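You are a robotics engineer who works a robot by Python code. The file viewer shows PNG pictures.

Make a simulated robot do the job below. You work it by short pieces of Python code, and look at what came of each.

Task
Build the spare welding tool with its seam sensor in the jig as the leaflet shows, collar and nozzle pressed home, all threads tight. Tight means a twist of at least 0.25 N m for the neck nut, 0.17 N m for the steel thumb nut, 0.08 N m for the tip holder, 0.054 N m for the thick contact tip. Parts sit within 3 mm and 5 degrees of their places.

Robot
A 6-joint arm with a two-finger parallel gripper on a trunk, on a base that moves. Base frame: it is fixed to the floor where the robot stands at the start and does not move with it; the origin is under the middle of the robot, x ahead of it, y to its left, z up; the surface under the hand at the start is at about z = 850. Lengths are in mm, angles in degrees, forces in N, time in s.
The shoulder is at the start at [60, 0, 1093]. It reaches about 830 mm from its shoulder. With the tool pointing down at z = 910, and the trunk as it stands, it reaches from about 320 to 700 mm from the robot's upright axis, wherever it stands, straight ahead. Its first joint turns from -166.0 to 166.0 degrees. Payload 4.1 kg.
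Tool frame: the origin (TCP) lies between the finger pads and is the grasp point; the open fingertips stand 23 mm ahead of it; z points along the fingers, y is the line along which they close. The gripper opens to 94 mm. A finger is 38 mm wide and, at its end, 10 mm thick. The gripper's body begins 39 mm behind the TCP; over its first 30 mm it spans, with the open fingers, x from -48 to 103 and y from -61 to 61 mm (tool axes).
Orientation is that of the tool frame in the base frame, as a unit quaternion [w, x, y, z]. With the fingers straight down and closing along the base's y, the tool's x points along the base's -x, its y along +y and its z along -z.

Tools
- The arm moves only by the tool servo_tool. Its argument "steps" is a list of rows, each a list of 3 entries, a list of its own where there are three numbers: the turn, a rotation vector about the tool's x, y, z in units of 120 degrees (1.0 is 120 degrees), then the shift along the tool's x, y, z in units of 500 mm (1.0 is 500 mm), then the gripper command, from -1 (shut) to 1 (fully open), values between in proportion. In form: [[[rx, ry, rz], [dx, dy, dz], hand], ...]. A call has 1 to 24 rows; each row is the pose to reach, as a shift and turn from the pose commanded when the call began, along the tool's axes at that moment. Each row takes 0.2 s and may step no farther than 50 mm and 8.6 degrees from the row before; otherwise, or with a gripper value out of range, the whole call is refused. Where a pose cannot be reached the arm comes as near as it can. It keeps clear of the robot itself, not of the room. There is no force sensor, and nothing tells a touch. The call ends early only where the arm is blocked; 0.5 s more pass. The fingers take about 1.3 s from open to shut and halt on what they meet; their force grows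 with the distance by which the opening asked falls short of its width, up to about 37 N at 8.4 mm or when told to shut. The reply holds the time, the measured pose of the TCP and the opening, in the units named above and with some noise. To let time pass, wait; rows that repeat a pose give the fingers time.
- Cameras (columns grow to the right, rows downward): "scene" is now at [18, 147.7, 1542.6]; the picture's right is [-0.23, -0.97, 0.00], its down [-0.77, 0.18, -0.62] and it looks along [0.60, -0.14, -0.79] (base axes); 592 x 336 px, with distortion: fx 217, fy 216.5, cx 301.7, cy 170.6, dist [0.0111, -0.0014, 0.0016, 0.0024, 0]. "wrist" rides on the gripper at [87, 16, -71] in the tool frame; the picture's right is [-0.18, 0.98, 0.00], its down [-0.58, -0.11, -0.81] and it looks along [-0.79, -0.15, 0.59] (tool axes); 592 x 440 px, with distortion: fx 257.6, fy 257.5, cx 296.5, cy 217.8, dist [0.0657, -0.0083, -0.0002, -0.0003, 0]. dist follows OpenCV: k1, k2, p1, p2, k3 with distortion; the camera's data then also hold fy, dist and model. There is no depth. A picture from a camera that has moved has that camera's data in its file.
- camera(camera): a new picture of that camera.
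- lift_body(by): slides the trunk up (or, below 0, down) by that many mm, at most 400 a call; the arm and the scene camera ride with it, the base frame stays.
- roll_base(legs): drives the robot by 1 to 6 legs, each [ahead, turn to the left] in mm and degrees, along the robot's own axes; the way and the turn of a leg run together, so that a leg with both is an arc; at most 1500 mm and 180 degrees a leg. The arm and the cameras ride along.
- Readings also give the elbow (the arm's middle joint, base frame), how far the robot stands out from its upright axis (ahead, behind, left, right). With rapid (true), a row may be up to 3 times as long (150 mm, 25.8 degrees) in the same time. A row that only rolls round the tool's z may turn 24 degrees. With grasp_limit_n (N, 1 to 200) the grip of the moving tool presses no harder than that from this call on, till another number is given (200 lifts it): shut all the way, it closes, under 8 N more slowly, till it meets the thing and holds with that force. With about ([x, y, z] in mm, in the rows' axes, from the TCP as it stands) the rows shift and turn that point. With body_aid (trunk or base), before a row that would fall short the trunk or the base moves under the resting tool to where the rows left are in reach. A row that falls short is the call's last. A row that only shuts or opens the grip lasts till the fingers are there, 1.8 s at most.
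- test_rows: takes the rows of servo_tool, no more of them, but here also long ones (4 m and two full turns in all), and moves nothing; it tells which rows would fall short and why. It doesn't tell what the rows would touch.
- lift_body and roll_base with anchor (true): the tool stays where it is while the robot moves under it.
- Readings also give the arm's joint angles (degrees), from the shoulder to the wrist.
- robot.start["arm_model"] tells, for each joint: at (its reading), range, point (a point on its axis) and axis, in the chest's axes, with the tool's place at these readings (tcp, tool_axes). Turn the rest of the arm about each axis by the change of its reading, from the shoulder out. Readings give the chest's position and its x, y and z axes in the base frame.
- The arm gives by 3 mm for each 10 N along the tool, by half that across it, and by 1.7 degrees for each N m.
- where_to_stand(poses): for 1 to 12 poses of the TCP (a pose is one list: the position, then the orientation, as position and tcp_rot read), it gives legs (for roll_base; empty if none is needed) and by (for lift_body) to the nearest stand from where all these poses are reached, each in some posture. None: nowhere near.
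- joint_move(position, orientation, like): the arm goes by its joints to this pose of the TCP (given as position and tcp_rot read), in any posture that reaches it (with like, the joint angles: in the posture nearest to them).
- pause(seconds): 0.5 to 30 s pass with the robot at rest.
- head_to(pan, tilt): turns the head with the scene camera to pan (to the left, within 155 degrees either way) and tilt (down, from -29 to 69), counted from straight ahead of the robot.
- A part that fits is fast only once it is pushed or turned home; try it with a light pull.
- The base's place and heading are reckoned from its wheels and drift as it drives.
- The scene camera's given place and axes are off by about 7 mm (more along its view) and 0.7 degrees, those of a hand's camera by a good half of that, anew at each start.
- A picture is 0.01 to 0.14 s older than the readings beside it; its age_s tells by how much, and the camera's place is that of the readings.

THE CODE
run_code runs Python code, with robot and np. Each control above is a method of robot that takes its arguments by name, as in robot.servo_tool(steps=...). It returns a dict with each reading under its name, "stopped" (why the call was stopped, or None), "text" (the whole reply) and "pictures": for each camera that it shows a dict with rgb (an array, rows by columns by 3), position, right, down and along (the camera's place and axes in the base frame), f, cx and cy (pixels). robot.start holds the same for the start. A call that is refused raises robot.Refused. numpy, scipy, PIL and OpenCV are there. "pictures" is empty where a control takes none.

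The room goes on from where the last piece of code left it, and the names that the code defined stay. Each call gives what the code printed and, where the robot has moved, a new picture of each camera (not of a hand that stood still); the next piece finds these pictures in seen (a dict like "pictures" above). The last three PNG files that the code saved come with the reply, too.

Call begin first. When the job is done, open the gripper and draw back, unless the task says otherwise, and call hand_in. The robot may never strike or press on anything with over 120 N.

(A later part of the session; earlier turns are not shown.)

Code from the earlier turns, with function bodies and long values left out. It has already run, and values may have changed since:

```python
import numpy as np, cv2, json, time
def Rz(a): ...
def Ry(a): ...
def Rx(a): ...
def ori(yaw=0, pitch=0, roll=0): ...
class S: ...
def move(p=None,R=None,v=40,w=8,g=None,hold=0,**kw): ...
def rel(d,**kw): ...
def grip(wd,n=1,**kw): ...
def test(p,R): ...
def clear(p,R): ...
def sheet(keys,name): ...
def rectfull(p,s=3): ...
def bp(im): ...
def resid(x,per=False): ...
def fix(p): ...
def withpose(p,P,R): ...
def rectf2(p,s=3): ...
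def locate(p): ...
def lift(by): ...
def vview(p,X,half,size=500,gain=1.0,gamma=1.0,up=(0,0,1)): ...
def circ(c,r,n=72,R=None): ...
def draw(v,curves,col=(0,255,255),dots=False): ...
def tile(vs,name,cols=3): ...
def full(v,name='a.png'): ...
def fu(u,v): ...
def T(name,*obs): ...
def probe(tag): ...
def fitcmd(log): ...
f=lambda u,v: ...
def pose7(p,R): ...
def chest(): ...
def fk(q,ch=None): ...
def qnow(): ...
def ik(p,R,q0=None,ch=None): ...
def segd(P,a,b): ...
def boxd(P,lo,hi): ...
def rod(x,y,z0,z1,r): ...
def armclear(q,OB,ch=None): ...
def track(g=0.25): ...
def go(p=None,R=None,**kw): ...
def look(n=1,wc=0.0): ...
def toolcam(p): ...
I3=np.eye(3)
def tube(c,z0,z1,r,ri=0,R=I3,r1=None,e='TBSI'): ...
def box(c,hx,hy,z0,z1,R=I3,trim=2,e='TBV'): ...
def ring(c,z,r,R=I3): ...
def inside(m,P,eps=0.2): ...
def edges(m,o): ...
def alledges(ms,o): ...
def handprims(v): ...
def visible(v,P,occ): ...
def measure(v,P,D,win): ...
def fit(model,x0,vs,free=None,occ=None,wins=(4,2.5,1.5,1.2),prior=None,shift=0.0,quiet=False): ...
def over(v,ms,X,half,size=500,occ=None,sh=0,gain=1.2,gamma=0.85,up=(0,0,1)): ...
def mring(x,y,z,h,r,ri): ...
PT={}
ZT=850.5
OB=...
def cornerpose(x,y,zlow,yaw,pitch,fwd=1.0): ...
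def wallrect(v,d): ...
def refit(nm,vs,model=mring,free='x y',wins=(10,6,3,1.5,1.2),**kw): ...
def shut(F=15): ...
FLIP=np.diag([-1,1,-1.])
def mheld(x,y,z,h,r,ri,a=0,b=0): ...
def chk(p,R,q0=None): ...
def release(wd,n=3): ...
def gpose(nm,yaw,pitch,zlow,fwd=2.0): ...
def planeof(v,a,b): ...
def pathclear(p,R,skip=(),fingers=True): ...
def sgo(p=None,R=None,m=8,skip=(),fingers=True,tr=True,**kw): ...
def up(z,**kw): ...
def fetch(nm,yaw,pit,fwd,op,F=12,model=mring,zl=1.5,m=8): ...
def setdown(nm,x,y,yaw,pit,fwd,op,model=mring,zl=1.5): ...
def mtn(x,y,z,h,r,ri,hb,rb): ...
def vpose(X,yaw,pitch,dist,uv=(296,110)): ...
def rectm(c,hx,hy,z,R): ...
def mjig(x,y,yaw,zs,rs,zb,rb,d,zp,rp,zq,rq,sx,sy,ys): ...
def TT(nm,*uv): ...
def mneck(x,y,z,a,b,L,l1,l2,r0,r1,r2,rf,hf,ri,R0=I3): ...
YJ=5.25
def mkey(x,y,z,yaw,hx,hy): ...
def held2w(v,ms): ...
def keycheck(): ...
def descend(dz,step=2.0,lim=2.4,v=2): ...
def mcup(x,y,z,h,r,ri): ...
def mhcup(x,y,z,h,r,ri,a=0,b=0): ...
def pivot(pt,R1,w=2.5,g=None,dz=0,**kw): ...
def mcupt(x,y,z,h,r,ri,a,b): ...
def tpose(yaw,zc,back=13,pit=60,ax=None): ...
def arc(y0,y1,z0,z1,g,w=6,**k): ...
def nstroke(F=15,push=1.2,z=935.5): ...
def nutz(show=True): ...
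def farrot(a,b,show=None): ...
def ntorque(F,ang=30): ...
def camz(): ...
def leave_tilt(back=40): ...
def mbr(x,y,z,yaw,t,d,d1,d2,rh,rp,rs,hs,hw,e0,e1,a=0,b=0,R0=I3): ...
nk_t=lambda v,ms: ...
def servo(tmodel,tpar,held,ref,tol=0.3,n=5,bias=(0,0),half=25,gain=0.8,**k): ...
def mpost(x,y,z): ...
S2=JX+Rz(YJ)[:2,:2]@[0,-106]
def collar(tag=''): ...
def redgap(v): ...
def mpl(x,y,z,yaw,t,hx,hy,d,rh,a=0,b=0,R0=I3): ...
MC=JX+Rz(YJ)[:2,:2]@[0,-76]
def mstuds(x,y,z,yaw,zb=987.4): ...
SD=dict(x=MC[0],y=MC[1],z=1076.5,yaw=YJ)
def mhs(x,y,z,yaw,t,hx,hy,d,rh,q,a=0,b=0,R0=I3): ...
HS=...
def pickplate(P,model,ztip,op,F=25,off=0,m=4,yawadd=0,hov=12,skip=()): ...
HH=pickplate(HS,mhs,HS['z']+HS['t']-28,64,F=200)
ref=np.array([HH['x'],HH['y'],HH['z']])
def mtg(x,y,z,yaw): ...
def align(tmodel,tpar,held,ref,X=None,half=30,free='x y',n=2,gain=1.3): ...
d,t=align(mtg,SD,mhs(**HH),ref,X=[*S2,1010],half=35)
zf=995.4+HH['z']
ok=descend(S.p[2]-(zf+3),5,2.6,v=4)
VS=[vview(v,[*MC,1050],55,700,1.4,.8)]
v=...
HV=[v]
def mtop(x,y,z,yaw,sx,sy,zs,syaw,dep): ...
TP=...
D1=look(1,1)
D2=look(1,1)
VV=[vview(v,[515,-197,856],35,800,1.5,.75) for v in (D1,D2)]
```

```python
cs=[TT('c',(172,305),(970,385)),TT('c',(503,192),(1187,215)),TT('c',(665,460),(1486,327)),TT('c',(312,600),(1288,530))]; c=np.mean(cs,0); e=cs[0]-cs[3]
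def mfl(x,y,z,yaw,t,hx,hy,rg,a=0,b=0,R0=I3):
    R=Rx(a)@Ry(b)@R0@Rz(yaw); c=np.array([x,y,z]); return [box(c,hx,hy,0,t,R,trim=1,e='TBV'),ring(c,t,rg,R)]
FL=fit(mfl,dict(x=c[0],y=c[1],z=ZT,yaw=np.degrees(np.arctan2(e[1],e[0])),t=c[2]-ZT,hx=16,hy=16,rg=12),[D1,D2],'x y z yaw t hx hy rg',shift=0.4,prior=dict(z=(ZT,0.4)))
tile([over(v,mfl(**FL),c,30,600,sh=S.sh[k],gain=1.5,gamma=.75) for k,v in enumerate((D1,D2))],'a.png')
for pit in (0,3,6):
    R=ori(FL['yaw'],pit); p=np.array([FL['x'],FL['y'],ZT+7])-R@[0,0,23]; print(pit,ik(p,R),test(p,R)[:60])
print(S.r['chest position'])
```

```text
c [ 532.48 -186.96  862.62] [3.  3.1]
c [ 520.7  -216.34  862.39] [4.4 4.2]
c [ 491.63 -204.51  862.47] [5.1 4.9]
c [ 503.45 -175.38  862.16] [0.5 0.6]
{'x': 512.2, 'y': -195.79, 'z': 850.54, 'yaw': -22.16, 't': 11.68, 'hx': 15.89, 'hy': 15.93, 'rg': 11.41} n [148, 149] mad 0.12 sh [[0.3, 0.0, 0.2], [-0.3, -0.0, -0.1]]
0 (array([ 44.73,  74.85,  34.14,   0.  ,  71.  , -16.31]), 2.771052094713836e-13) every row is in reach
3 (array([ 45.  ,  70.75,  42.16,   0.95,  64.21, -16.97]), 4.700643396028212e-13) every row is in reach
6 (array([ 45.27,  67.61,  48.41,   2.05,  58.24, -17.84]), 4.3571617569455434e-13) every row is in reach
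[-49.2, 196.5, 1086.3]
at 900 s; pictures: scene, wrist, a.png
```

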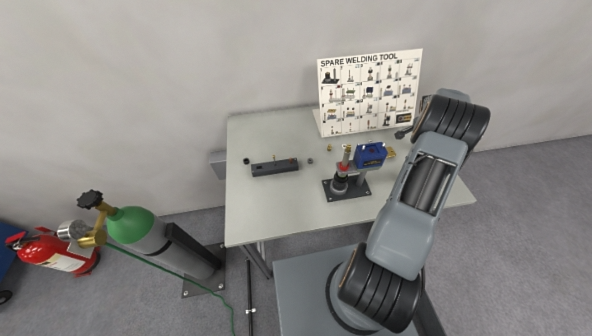

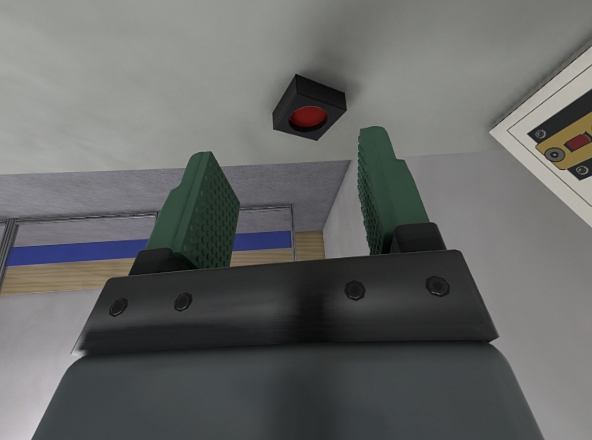

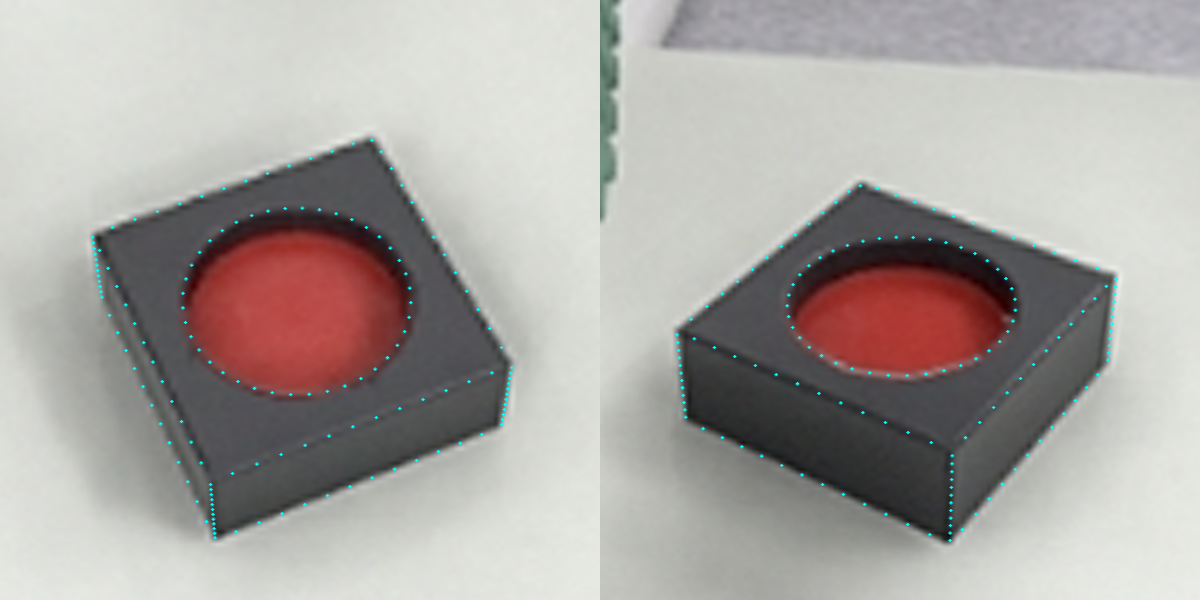

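```python
VS=[]; FL.update(t=11.9); sgo([500,-185,945],ori(-30,0))
HF=pickplate(FL,mfl,ZT+5.5,46,F=20)
tile(VS,'b.png'); VS=[]
sgo([470,-160,960]); sgo([430,-100,1140]); Rt=ori(TP['yaw']+90-HF['yaw'],0); ref=np.array([HF['x'],HF['y'],HF['z']])
p=np.array([TP['x'],TP['y'],0])-Rt@ref; sgo([p[0],p[1],1140],Rt); sgo([p[0],p[1],TP['z']+HF['z']+12],v=8,m=4,skip=('hs',))
d,t=align(mtop,TP,mfl(**HF),ref,half=45,free='x y yaw')
tile(VS,'a.png')
```

```text
{'x': 512.2, 'y': -195.44, 'yaw': -22.57} n [147] mad 0.32
885.3:(0.0 0.5 1.2) 881.3:(0.6 1.3 1.0) 879.0:(0.2 1.0 0.1)
width 31.2
{'x': -0.27, 'y': 0.14, 'z': 28.95, 'yaw': 0.1, 'b': 0.15} n [80] mad 0.09
{'x': 353.6, 'y': 102.88, 'yaw': 5.52} n [145] mad 0.25
to go [ -0.37  -1.21 -11.34] at [ 353.97  104.09 1064.87]
at 918 s; pictures: scene, wrist, b.png, a.png
```

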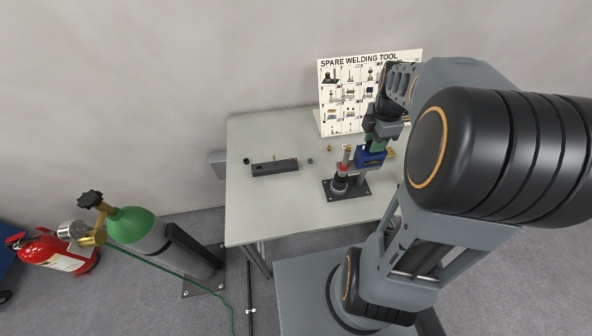

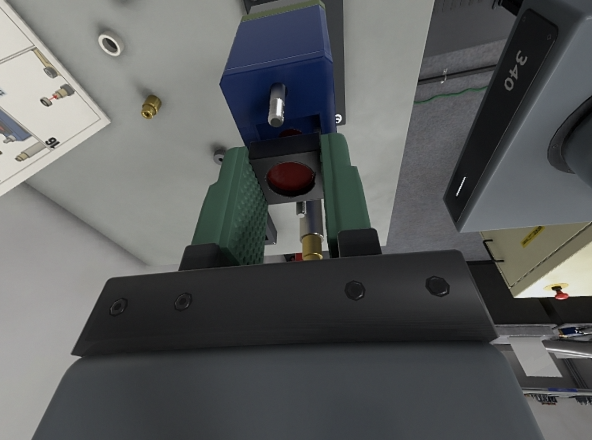

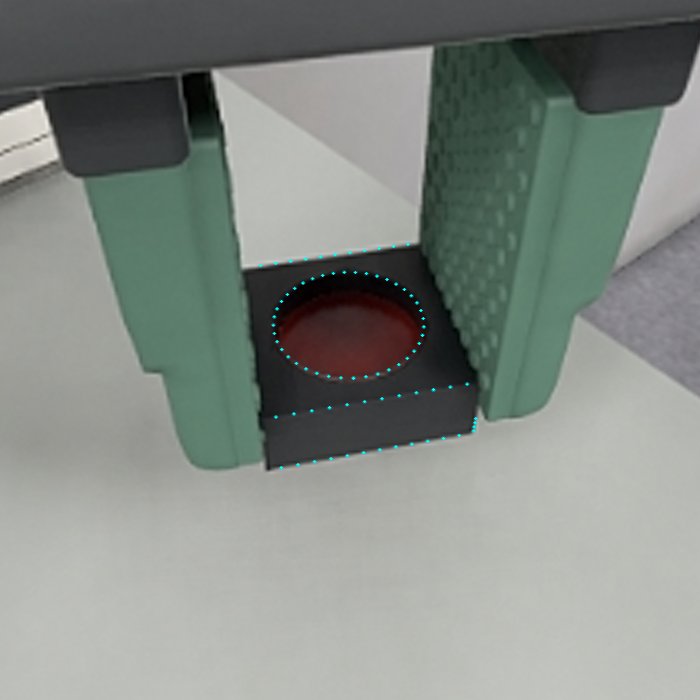

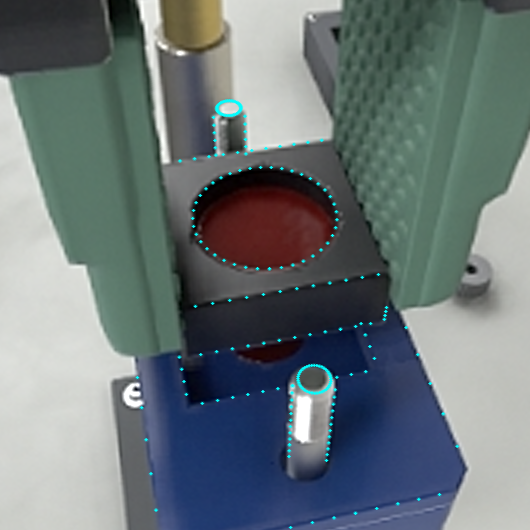

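```python
def shifted(ms,o):
    o=np.asarray(o,float)
    return lambda x,y,z:[dict(m,c=m['c']+np.array([x,y,z])-o) for m in ms]
def align(tmodel,tpar,held,ref,X=None,half=30,free='x y',n=2,gain=1.3):
    v=look(n,0); hw=held2w(v,held)
    t=fit(tmodel,tpar,[v],free,occ=hw,wins=(3,2,1.2),prior=dict(x=(tpar['x'],1.0),y=(tpar['y'],1.0),z=(tpar['z'],0.35)),quiet=True)
    a=v['tp']+v['tR']@np.asarray(ref,float); d=np.array([t['x'],t['y'],t['z']])-a; print('to go',d,'at',a,'target dz %.1f'%(t['z']-tpar['z']))
    VS.append(over(v,tmodel(**t)+hw,a if X is None else X,half,530,gain=gain,gamma=.8))
    assert abs(t['x']-tpar['x'])<2.5 and abs(t['y']-tpar['y'])<2.5
    return d,t
TO=dict(x=TP['x'],y=TP['y'],z=TP['z']); mt=shifted(mtop(**TP),[TP['x'],TP['y'],TP['z']])
VS=[]; rel([-0.3,-0.9,-9.6],v=3); d,t=servo(mt,TO,mfl(**HF),ref,tol=0.25,n=7,half=30,free='x y z')
ok=descend(-d[2]+3.5,1.3,2.0,v=1.3); d,t=align(mt,TO,mfl(**HF),ref,half=30,free='x y z')
tile(VS[-2:],'a.png')
```

```text
to go [-0.37  0.11 -1.7 ] at [ 353.85  103.39 1054.66] target dz -0.6
to go [-0.3  -0.14 -1.49] at [ 353.91  103.48 1054.65] target dz -0.4
to go [-0.39 -0.12 -1.65] at [ 353.99  103.46 1054.75] target dz -0.4
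to go [ 0.83 -0.08 -1.82] at [ 353.06  103.96 1055.49] target dz 0.1
to go [-0.23  0.06 -1.74] at [ 354.43  103.18 1055.27] target dz -0.0
1083.5:(1.5 0.4 0.3) 1082.2:(0.3 1.8 -0.5) 1080.9:(0.1 1.1 -0.3) 1079.6:(1.1 0.7 0.6) 1079.5:(1.0 0.7 0.7)
to go [-0.14  0.47  2.82] at [ 355.02  103.32 1051.36] target dz 0.6
at 923 s; pictures: scene, wrist, a.png
```

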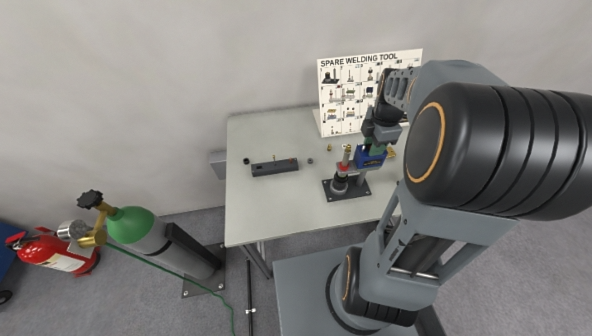

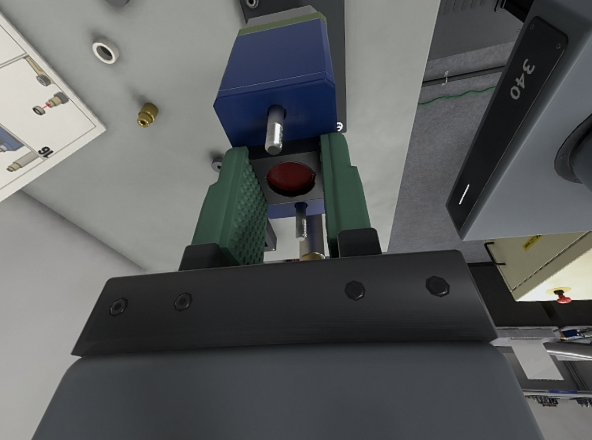

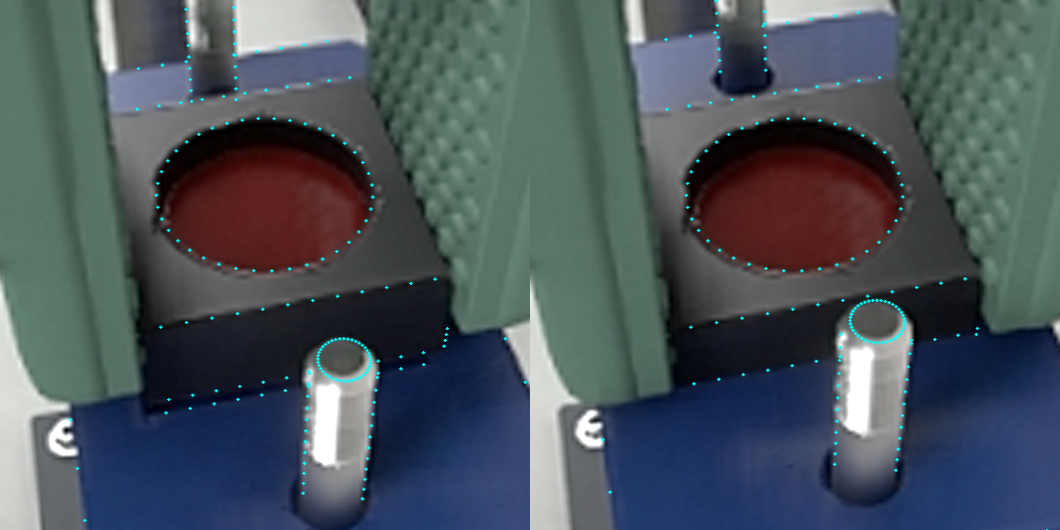

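```python
VS=[]; descend(2.2,1.1,3); d,t=align(mt,TO,mfl(**HF),ref,half=30,free='x y z'); release(42); rel([0,0,45],v=10); go(); v=look(2,1)
t=fit(mt,TO,[v],'x y z',wins=(3,2,1.2),prior=dict(z=(TO['z'],0.35)),occ=mfl(**dict(FL,x=TO['x'],y=TO['y'],z=TO['z']-4,yaw=95.5)))
FJ=fit(mfl,dict(FL,x=t['x'],y=t['y'],z=t['z']-4.5,yaw=95.5),[v],'z yaw',occ=mt(**t)+[box([t['x'],t['y'],t['z']],24,40,-50,0,Rz(5.5))],wins=(3,2,1.2)); print('filter top above sensor top',FJ['z']+FJ['t']-t['z'])
VS.append(over(v,mt(**t)+mfl(**FJ),[*MC,1058],35,530)); tile(VS,'a.png')
```

```text
1078.4:(1.2 0.7 -1.0) 1077.3:(0.7 0.9 -0.7)
to go [-0.07 -0.26  5.47] at [ 354.52  103.42 1047.48] target dz -0.6
{'x': 353.61, 'y': 104.14, 'z': 1053.6} n [190] mad 0.32
{'z': 1048.68, 'yaw': 95.42} n [113] mad 0.35
filter top above sensor top 6.979721775599273
at 928 s; pictures: scene, wrist, a.png
```

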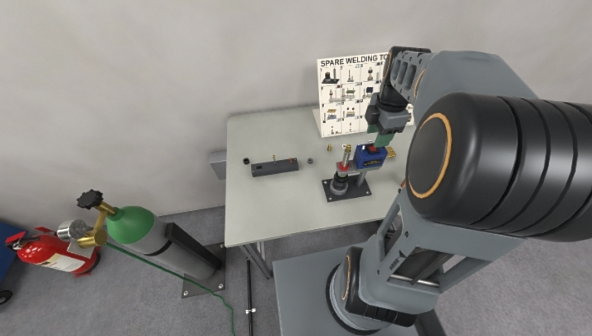

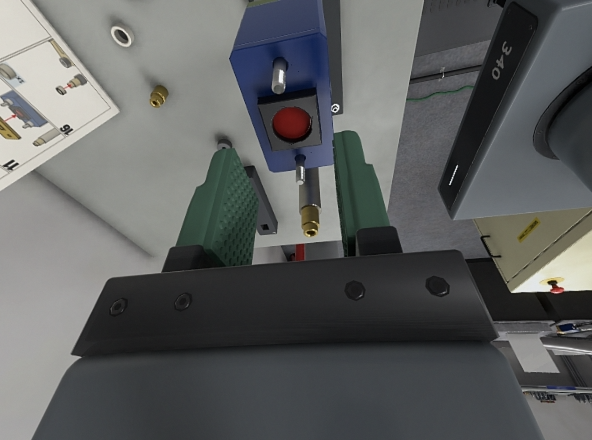

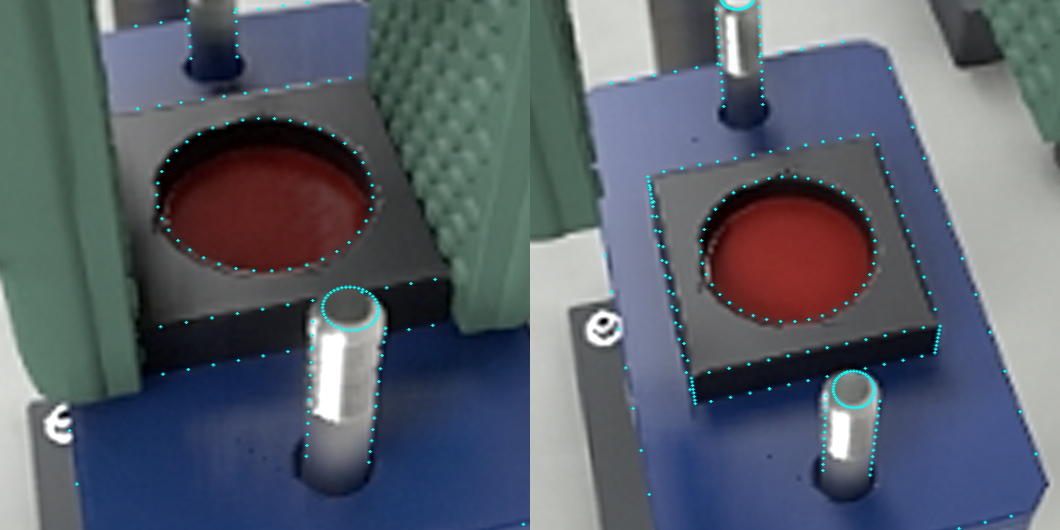

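```python
def fetch(nm,yaw,pit,fwd,op,F=12,model=mring,zl=1.5,m=8):
    p,R=gpose(nm,yaw,pit,ZT+zl,fwd); grip(op); x0=dict(PT[nm]); top=max(0,PT[nm]['h']-zl)
    sgo(p+[0,0,top+32],R,m=m); refit(nm,[look(1,1)],model)
    assert np.hypot(PT[nm]['x']-x0['x'],PT[nm]['y']-x0['y'])<5; x0=dict(PT[nm])
    p,R=gpose(nm,yaw,pit,ZT+zl,fwd); sgo(p+[0,0,top+4],R,v=15,m=m); v=look(1,1); x=refit(nm,[v],model,wins=(4,2,1.2))
    assert np.hypot(x['x']-x0['x'],x['y']-x0['y'])<2.5
    VS.append(over(v,model(**x),[x['x'],x['y'],ZT+x['h']/2],max(20,x['h']),400))
    p,R=gpose(nm,yaw,pit,ZT+zl,fwd); move([p[0],p[1],S.p[2]],R); assert descend(S.p[2]-p[2],4,2.6,v=4)
    va=look(1,1); zt=va['tp'][2]-ZT; print('width',shut(F)); rel([0,0,30],v=10); print('width',S.w,'zt',zt); return zt
def inhand(model,x,zt,free='x y z'):
    v=look(3); tv=toolcam(v); ms=model(**dict(x,x=0,y=0,z=0))
    mh=lambda x,y,z:[dict(m,c=np.array([x,y,z])+FLIP@m['c'],R=FLIP@m['R']) for m in ms]
    h=fit(mh,dict(x=0,y=0.2,z=zt),[tv],free,prior=dict(z=(zt,0.3),y=(0.2,0.3)),wins=(4,2,1.2,1.2))
    VS.append(over(tv,mh(**h),[0,0,zt-x['h']/2],max(15,x['h']*.8),400,up=(0,0,-1),gain=1.5,gamma=.8)); return mh(**h),np.array([h['x'],h['y'],h['z']])
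SC=np.array([TP['x']+TP['sx'],TP['y']+TP['sy']]); S1=SC+Rz(TP['syaw'])[:2,:2]@[0,30]; S2=SC-Rz(TP['syaw'])[:2,:2]@[0,30]; ZS=TP['zs']
FJ.update(x=TP['x'],y=TP['y'],z=TP['z']-5)
def topmodel(o,extra=()):
    ms=mtop(**TP)+[box([TP['x'],TP['y'],TP['z']],15.9,15.9,0,7,Rz(5.5),trim=1,e='T')]+list(extra); ms=[m for i,m in enumerate(ms) if i!=1]
    return shifted(ms,[*o,ZS]),dict(x=o[0],y=o[1],z=ZS)
for k in ('sp1','sp2'): PT[k].update(r=6.9,ri=3.35,h=9.0)
VS=[]; up(1150); sgo([480,20,1150],ori(0,0)); sgo([545,55,960])
zt=fetch('sp2',0,0,0,26,F=15,zl=2); held,ref=inhand(mring,PT['sp2'],zt)
sgo([520,50,1000]); sgo([480,60,1140]); Rt=ori(5.5,0); p=np.r_[S1,0]-Rt@ref; sgo([p[0],p[1],1140],Rt); sgo([p[0],p[1],ZS+ref[2]+10],m=3,v=8,skip=('st1',))
m1,t1=topmodel(S1); d,t=align(m1,t1,held,ref,half=25,free='x y z')
tile(VS,'a.png') if False else None
tile(VS[:2],'b.png'); tile(VS[2:],'a.png')
```

```text
{'x': 545.03, 'y': 54.94} n [121] mad 0.22
{'x': 544.08, 'y': 55.62} n [122] mad 0.26
882.4:(-1.1 0.3 0.5) 878.4:(-1.1 -0.0 0.6) 875.5:(-1.2 0.8 1.0)
width 13.3
width 13.3 zt 25.43307971246861
{'x': -0.81, 'y': 0.13, 'z': 25.38} n [62] mad 0.06
to go [-1.11 -0.27 -9.73] at [ 352.09  134.23 1086.29] target dz 0.2
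at 946 s; pictures: scene, wrist, b.png, a.png
```

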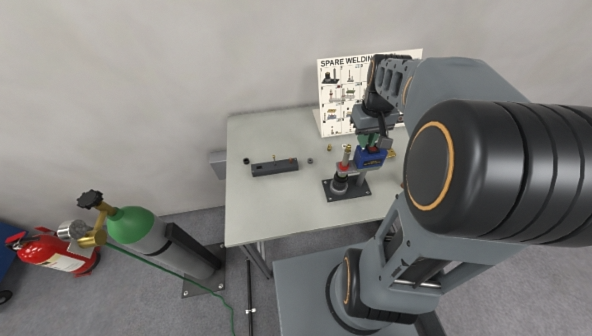

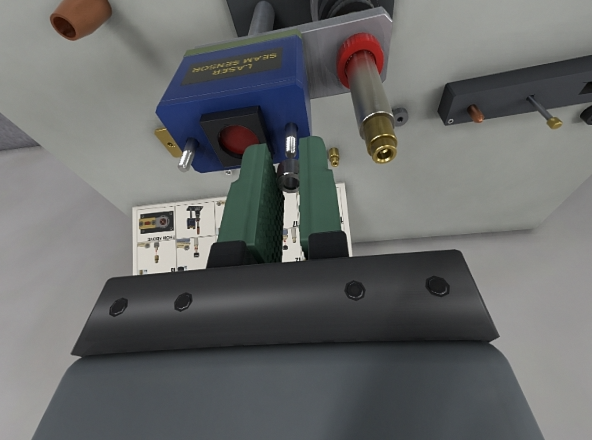

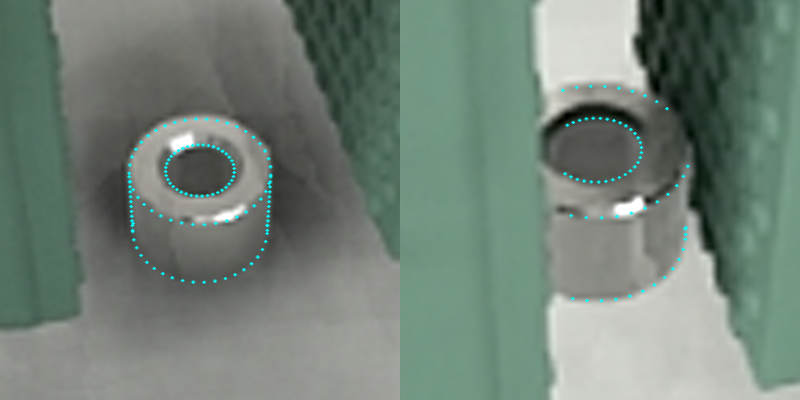

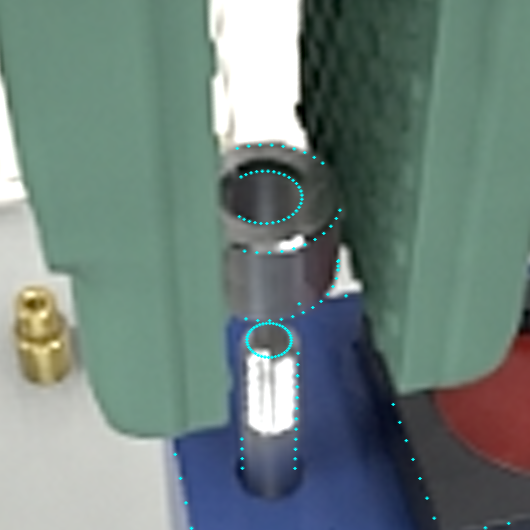

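```python
def insert(m,t0,held,ref,hover=1.5,depth=5,tol=0.3,half=20,step=1.3,lim=2.0,d=None,bias=(0,0)):
    if d is None: d,t=align(m,t0,held,ref,half=half,free='x y z')
    rel([d[0]*.8,d[1]*.8,d[2]+hover],v=3); d,t=servo(m,t0,held,ref,tol=tol,n=7,half=half,free='x y z',bias=bias)
    ok=descend(-d[2]+depth,step,lim,v=step); d,t=align(m,t0,held,ref,half=half,free='x y z'); return ok,d
VS=[]; ok,d=insert(m1,t1,held,ref,d=d)
if ok and d[2]>3.5:
    ok=descend(S.p[2]-(TP['z']+7+23+1.8),4,2.4); release(24); rel([0,0,35],v=8); go(); v=look(); VS.append(vview(v,[*S1,1060],20,530,1.3,.8))
tile(VS[-3:],'a.png')
```

```text
to go [ 0.31 -0.14 -1.54] at [ 350.86  133.34 1078.8 ] target dz 0.9
to go [ 0.26 -0.2  -1.62] at [ 350.8   133.35 1078.89] target dz 1.0
1102.0:(-0.2 -0.2 -0.5) 1100.7:(-0.2 1.3 0.0) 1099.4:(-0.3 0.4 0.5) 1098.1:(-0.4 0.6 -0.1) 1096.8:(1.0 0.6 0.0) 1096.6:(1.0 0.6 -0.1)
to go [-0.03  0.25  5.23] at [ 351.07  133.8  1071.21] target dz 0.1
1092.6:(-0.5 -0.2 -0.4) 1088.6:(0.3 0.5 0.3) 1085.3:(-0.4 -1.2 -0.3)
at 955 s; pictures: scene, wrist, a.png
```

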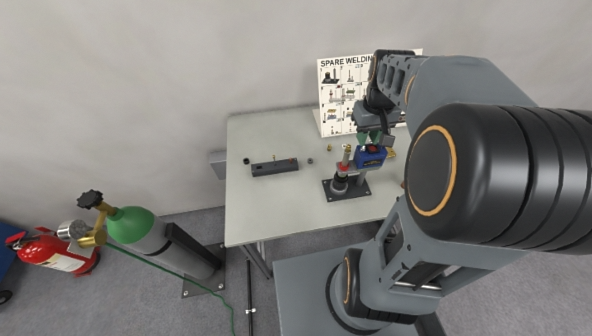

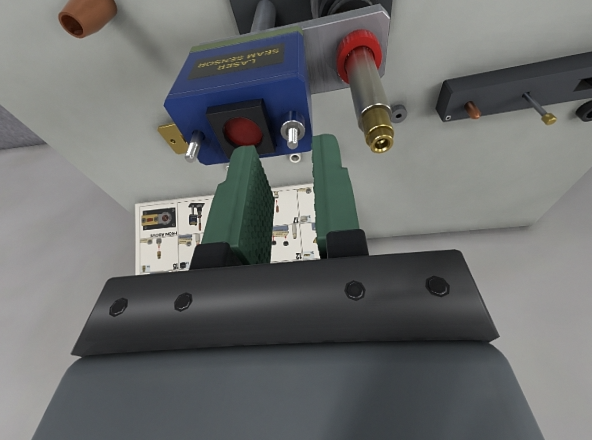

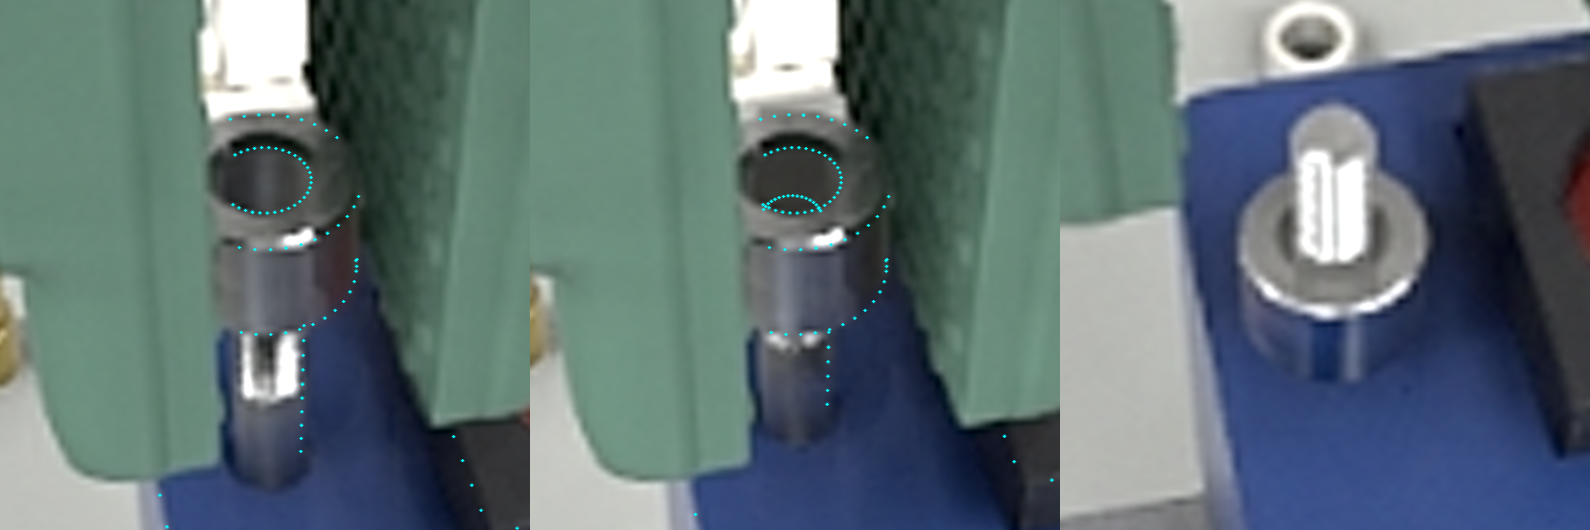

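```python
VS=[]; up(1140); sgo([480,0,1140],ori(0,0)); sgo([560,0,960])
zt=fetch('sp1',0,0,0,26,F=15,zl=2,m=6); held,ref=inhand(mring,PT['sp1'],zt)
sgo([520,10,1000],m=6); sgo([470,30,1140]); Rt=ori(5.5,0); p=np.r_[S2,0]-Rt@ref; sgo([p[0],p[1],1140],Rt); sgo([p[0],p[1],ZS+ref[2]+10],m=3,v=8,skip=('st2',))
tile(VS,'b.png'); VS=[]
m2,t2=topmodel(S2); ok,d=insert(m2,t2,held,ref)
if ok and d[2]>3.5:
    ok=descend(S.p[2]-(TP['z']+7+23+1.8),4,2.4); release(24); rel([0,0,35],v=8); go(); v=look(); VS.append(vview(v,[*SC,1060],45,530,1.3,.8))
tile(VS[-3:],'a.png')
```

```text
{'x': 561.04, 'y': 1.49} n [124] mad 0.19
{'x': 561.28, 'y': 1.26} n [120] mad 0.2
882.5:(0.1 -0.9 -0.5) 878.5:(1.3 0.5 -0.2) 875.5:(0.5 0.0 -0.9)
width 13.0
width 13.0 zt 24.97695802702583
{'x': -0.1, 'y': 0.17, 'z': 24.93} n [59] mad 0.05
to go [-0.22  0.13 -9.45] at [ 357.47   73.83 1085.7 ] target dz -0.1
to go [ 0.14 -0.09 -1.25] at [ 357.12   74.01 1077.49] target dz -0.1
1101.9:(0.4 -1.9 -0.3) 1100.6:(-0.6 0.0 0.3) 1099.3:(-0.0 0.0 -0.2) 1098.0:(-0.0 0.5 -1.1) 1096.9:(-0.7 -0.4 -0.7)
to go [ 0.65 -0.24  4.87] at [ 356.57   73.78 1071.51] target dz 0.1
1092.9:(-1.1 -0.4 -0.8) 1088.9:(-0.4 -0.4 0.1) 1085.3:(0.8 -0.3 0.2)
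at 980 s; pictures: scene, wrist, b.png, a.png
```

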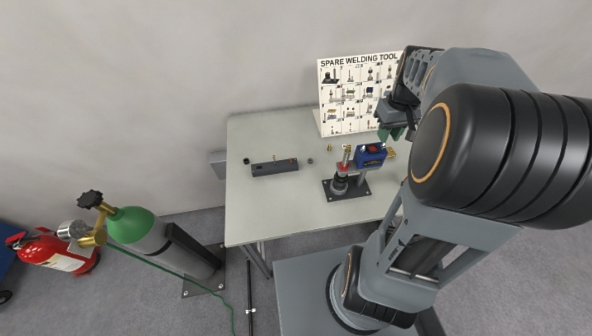

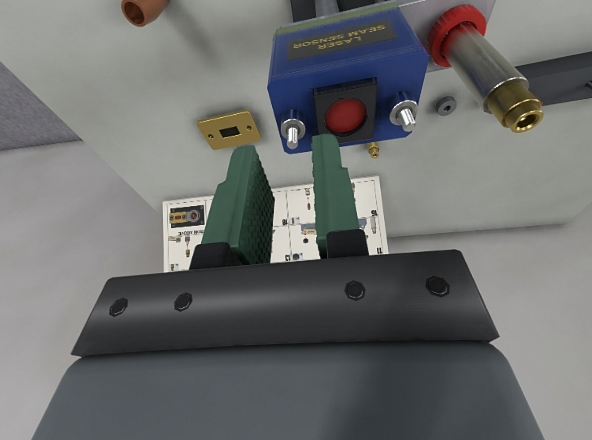

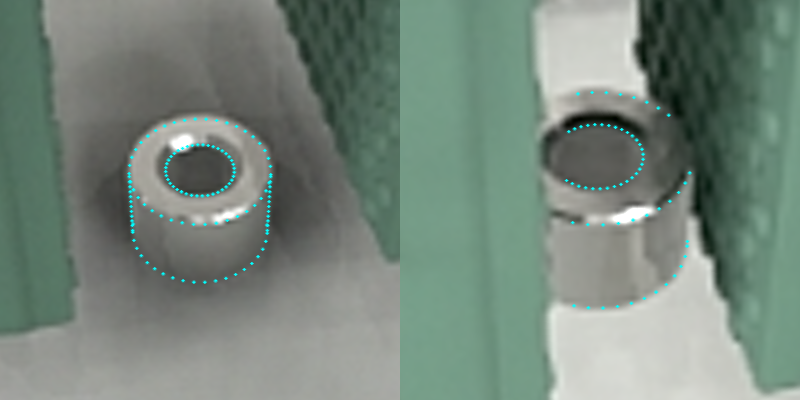

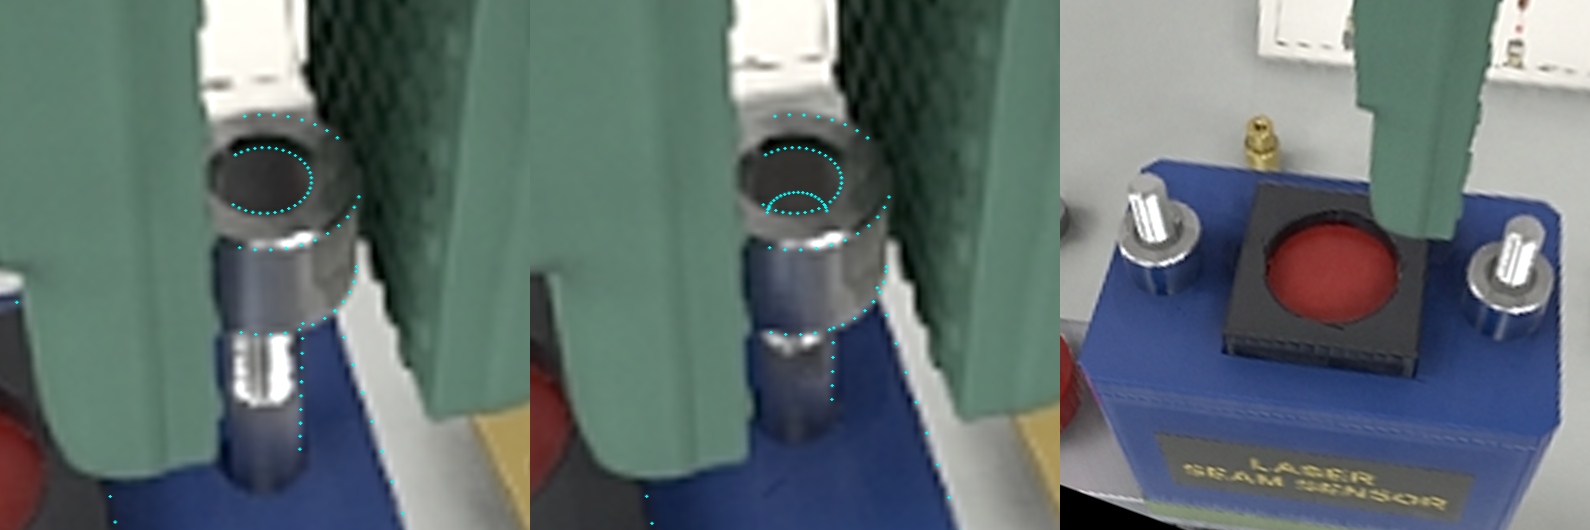

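```python
up(1140); grip(70); sgo([470,-20,1140],ori(0,0)); sgo([485,-32,965]); G1=look(1,1)
sgo([490,-55,960],ori(70,10)); G2=look(1,1); sgo([495,-70,925],ori(85,30)); G3=look(1,1)
VV=[vview(v,[490,-32,865],55,800,1.3,.85) for v in (G1,G2,G3)]; tile(VV,'a.png',2)
```

```text
at 988 s; pictures: scene, wrist, a.png
```

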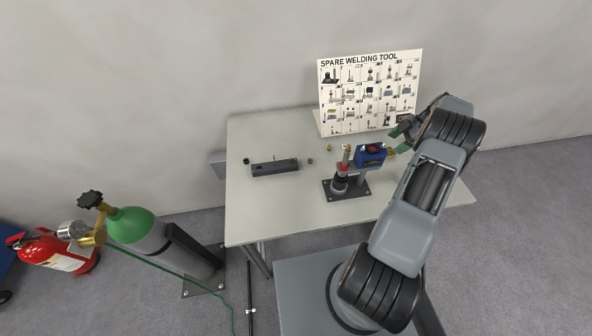

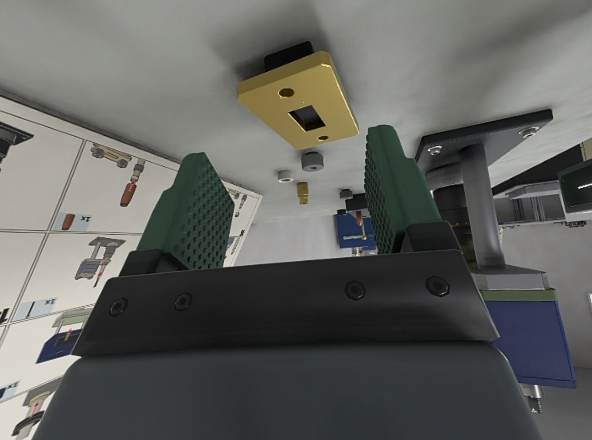

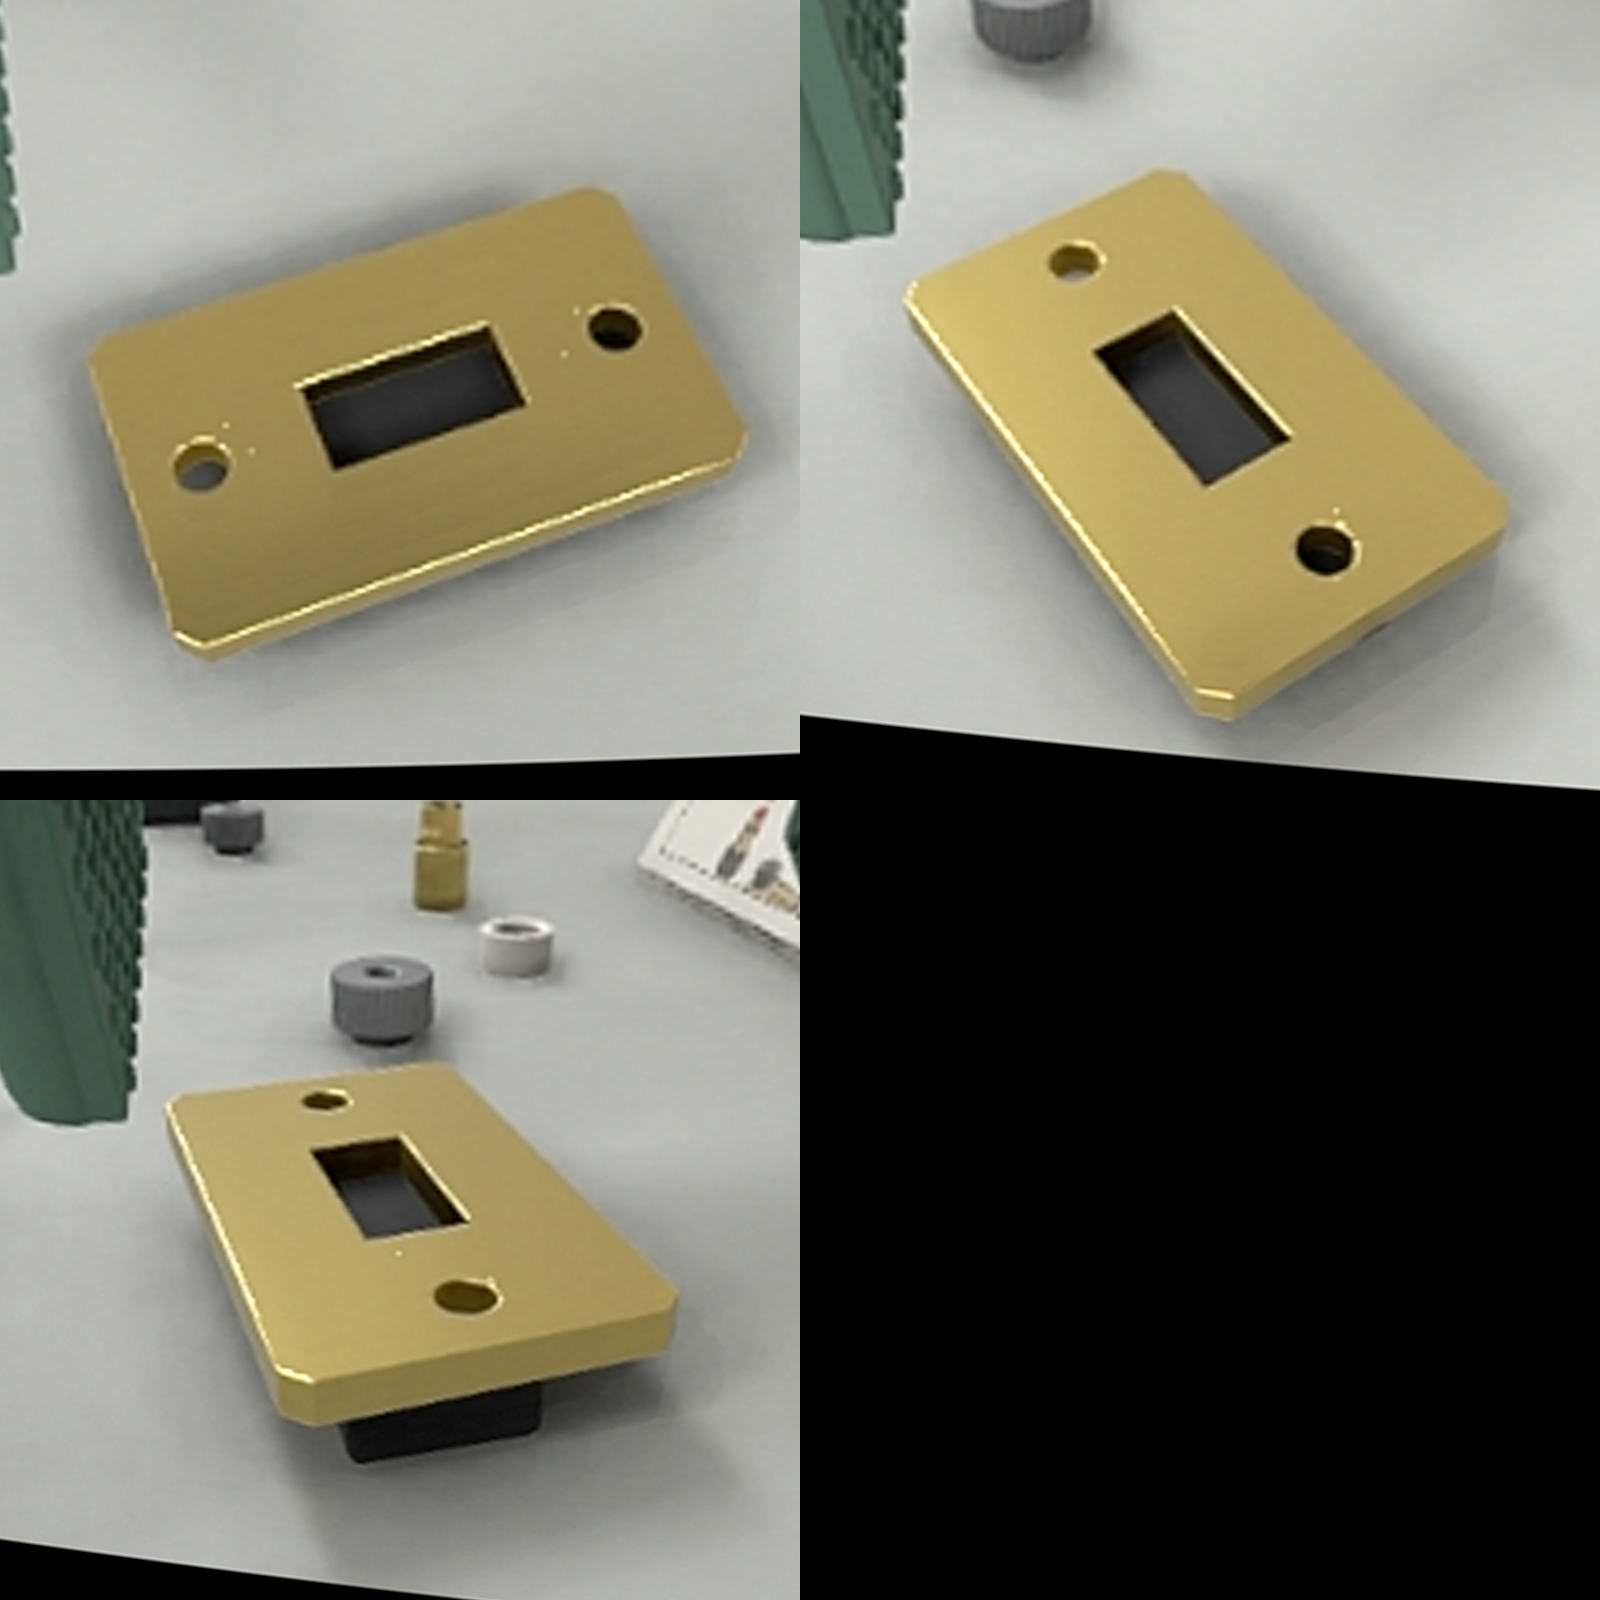

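```python
a=TT('h1',(201,466),(1074,262),(324,1100)); b=TT('h2',(615,328),(1325,550),(466,1296)); c=(a+b)/2; print(np.linalg.norm(a-b))
def mgd(x,y,z,yaw,t,hx,hy,d,rh,wx,wy,a=0,b=0,R0=I3):
    R=Rx(a)@Ry(b)@R0@Rz(yaw); c=np.array([x,y,z])
    return [box(c,hx,hy,0,t,R,trim=4,e='TB'),ring(c+R@[d,0,0],t,rh,R),ring(c-R@[d,0,0],t,rh,R),box(c,wx,wy,t,t,R,trim=1,e='T')]
GD=fit(mgd,dict(x=c[0],y=c[1],z=c[2]-6,yaw=np.degrees(np.arctan2(a[1]-b[1],a[0]-b[0])),t=6,hx=40,hy=24,d=30,rh=3.7,wx=14,wy=7),[G1,G2,G3],'x y z yaw t hx hy d rh wx wy',shift=0.4)
tile([over(v,mgd(**GD),c,52,530,sh=S.sh[k]) for k,v in enumerate((G1,G2,G3))],'a.png')
```

```text
h1 [483.02  -4.09 868.8 ] [2.6 1.1 2.4]
h2 [492.74 -62.94 868.77] [2.3 1.3 2.8]
59.649675659690686
{'x': 487.83, 'y': -33.35, 'z': 862.76, 'yaw': 99.32, 't': 5.89, 'hx': 39.77, 'hy': 23.86, 'd': 29.82, 'rh': 3.55, 'wx': 13.77, 'wy': 6.77} n [200, 200, 200] mad 0.08 sh [[0.2, -0.1, 0.2], [-0.0, 0.1, 0.1], [-0.2, 0.0, -0.4]]
at 988 s; pictures: a.png
```

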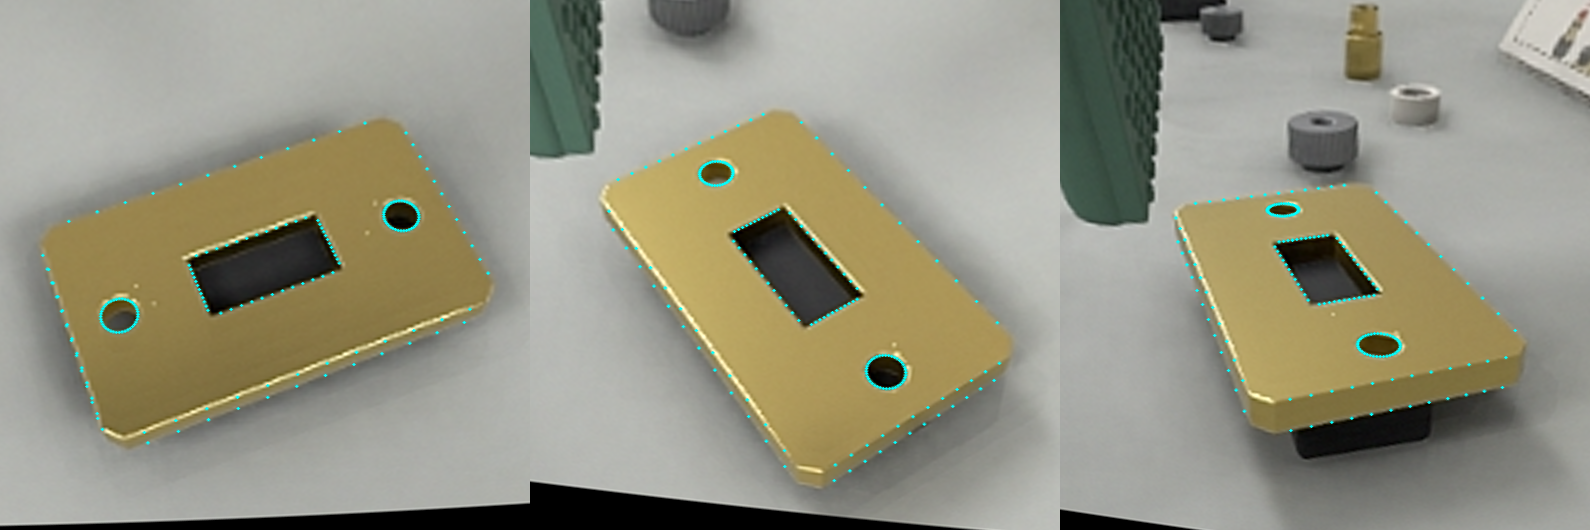

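```python
VS=[]; sgo([490,-50,960],ori(95,0))
HC=pickplate(GD,mgd,GD['z']-4,62,F=200)
tile(VS,'b.png'); VS=[]
sgo([480,-30,1140]); Rt=ori(TP['syaw']+90-HC['yaw'],0); ref=np.array([HC['x'],HC['y'],HC['z']])
p=np.r_[SC,0]-Rt@ref; sgo([p[0],p[1],1140],Rt); sgo([p[0],p[1],ZS+HC['z']+24],v=8)
sps=[tube([*s,TP['z']],0,9,6.9,e='TS') for s in (S1,S2)]
mc,tc=topmodel(SC,sps); d,t=align(mc,tc,mgd(**HC),ref,half=55,free='x y z')
tile(VS,'a.png')
```

```text
{'x': 488.68, 'y': -33.4, 'yaw': 99.29} n [187] mad 0.3
891.7:(-0.4 0.3 0.7) 887.7:(-0.7 -0.5 -0.4) 883.7:(0.6 -1.5 -0.2) 881.8:(0.0 -0.5 0.0)
width 47.6
{'x': 0.17, 'y': 0.39, 'z': 19.61, 'yaw': 0.04, 'b': 0.19} n [172] mad 0.3
to go [ -0.19  -0.05 -24.56] at [ 354.38  104.44 1100.94] target dz 0.1
at 1004 s; pictures: scene, wrist, b.png, a.png
```

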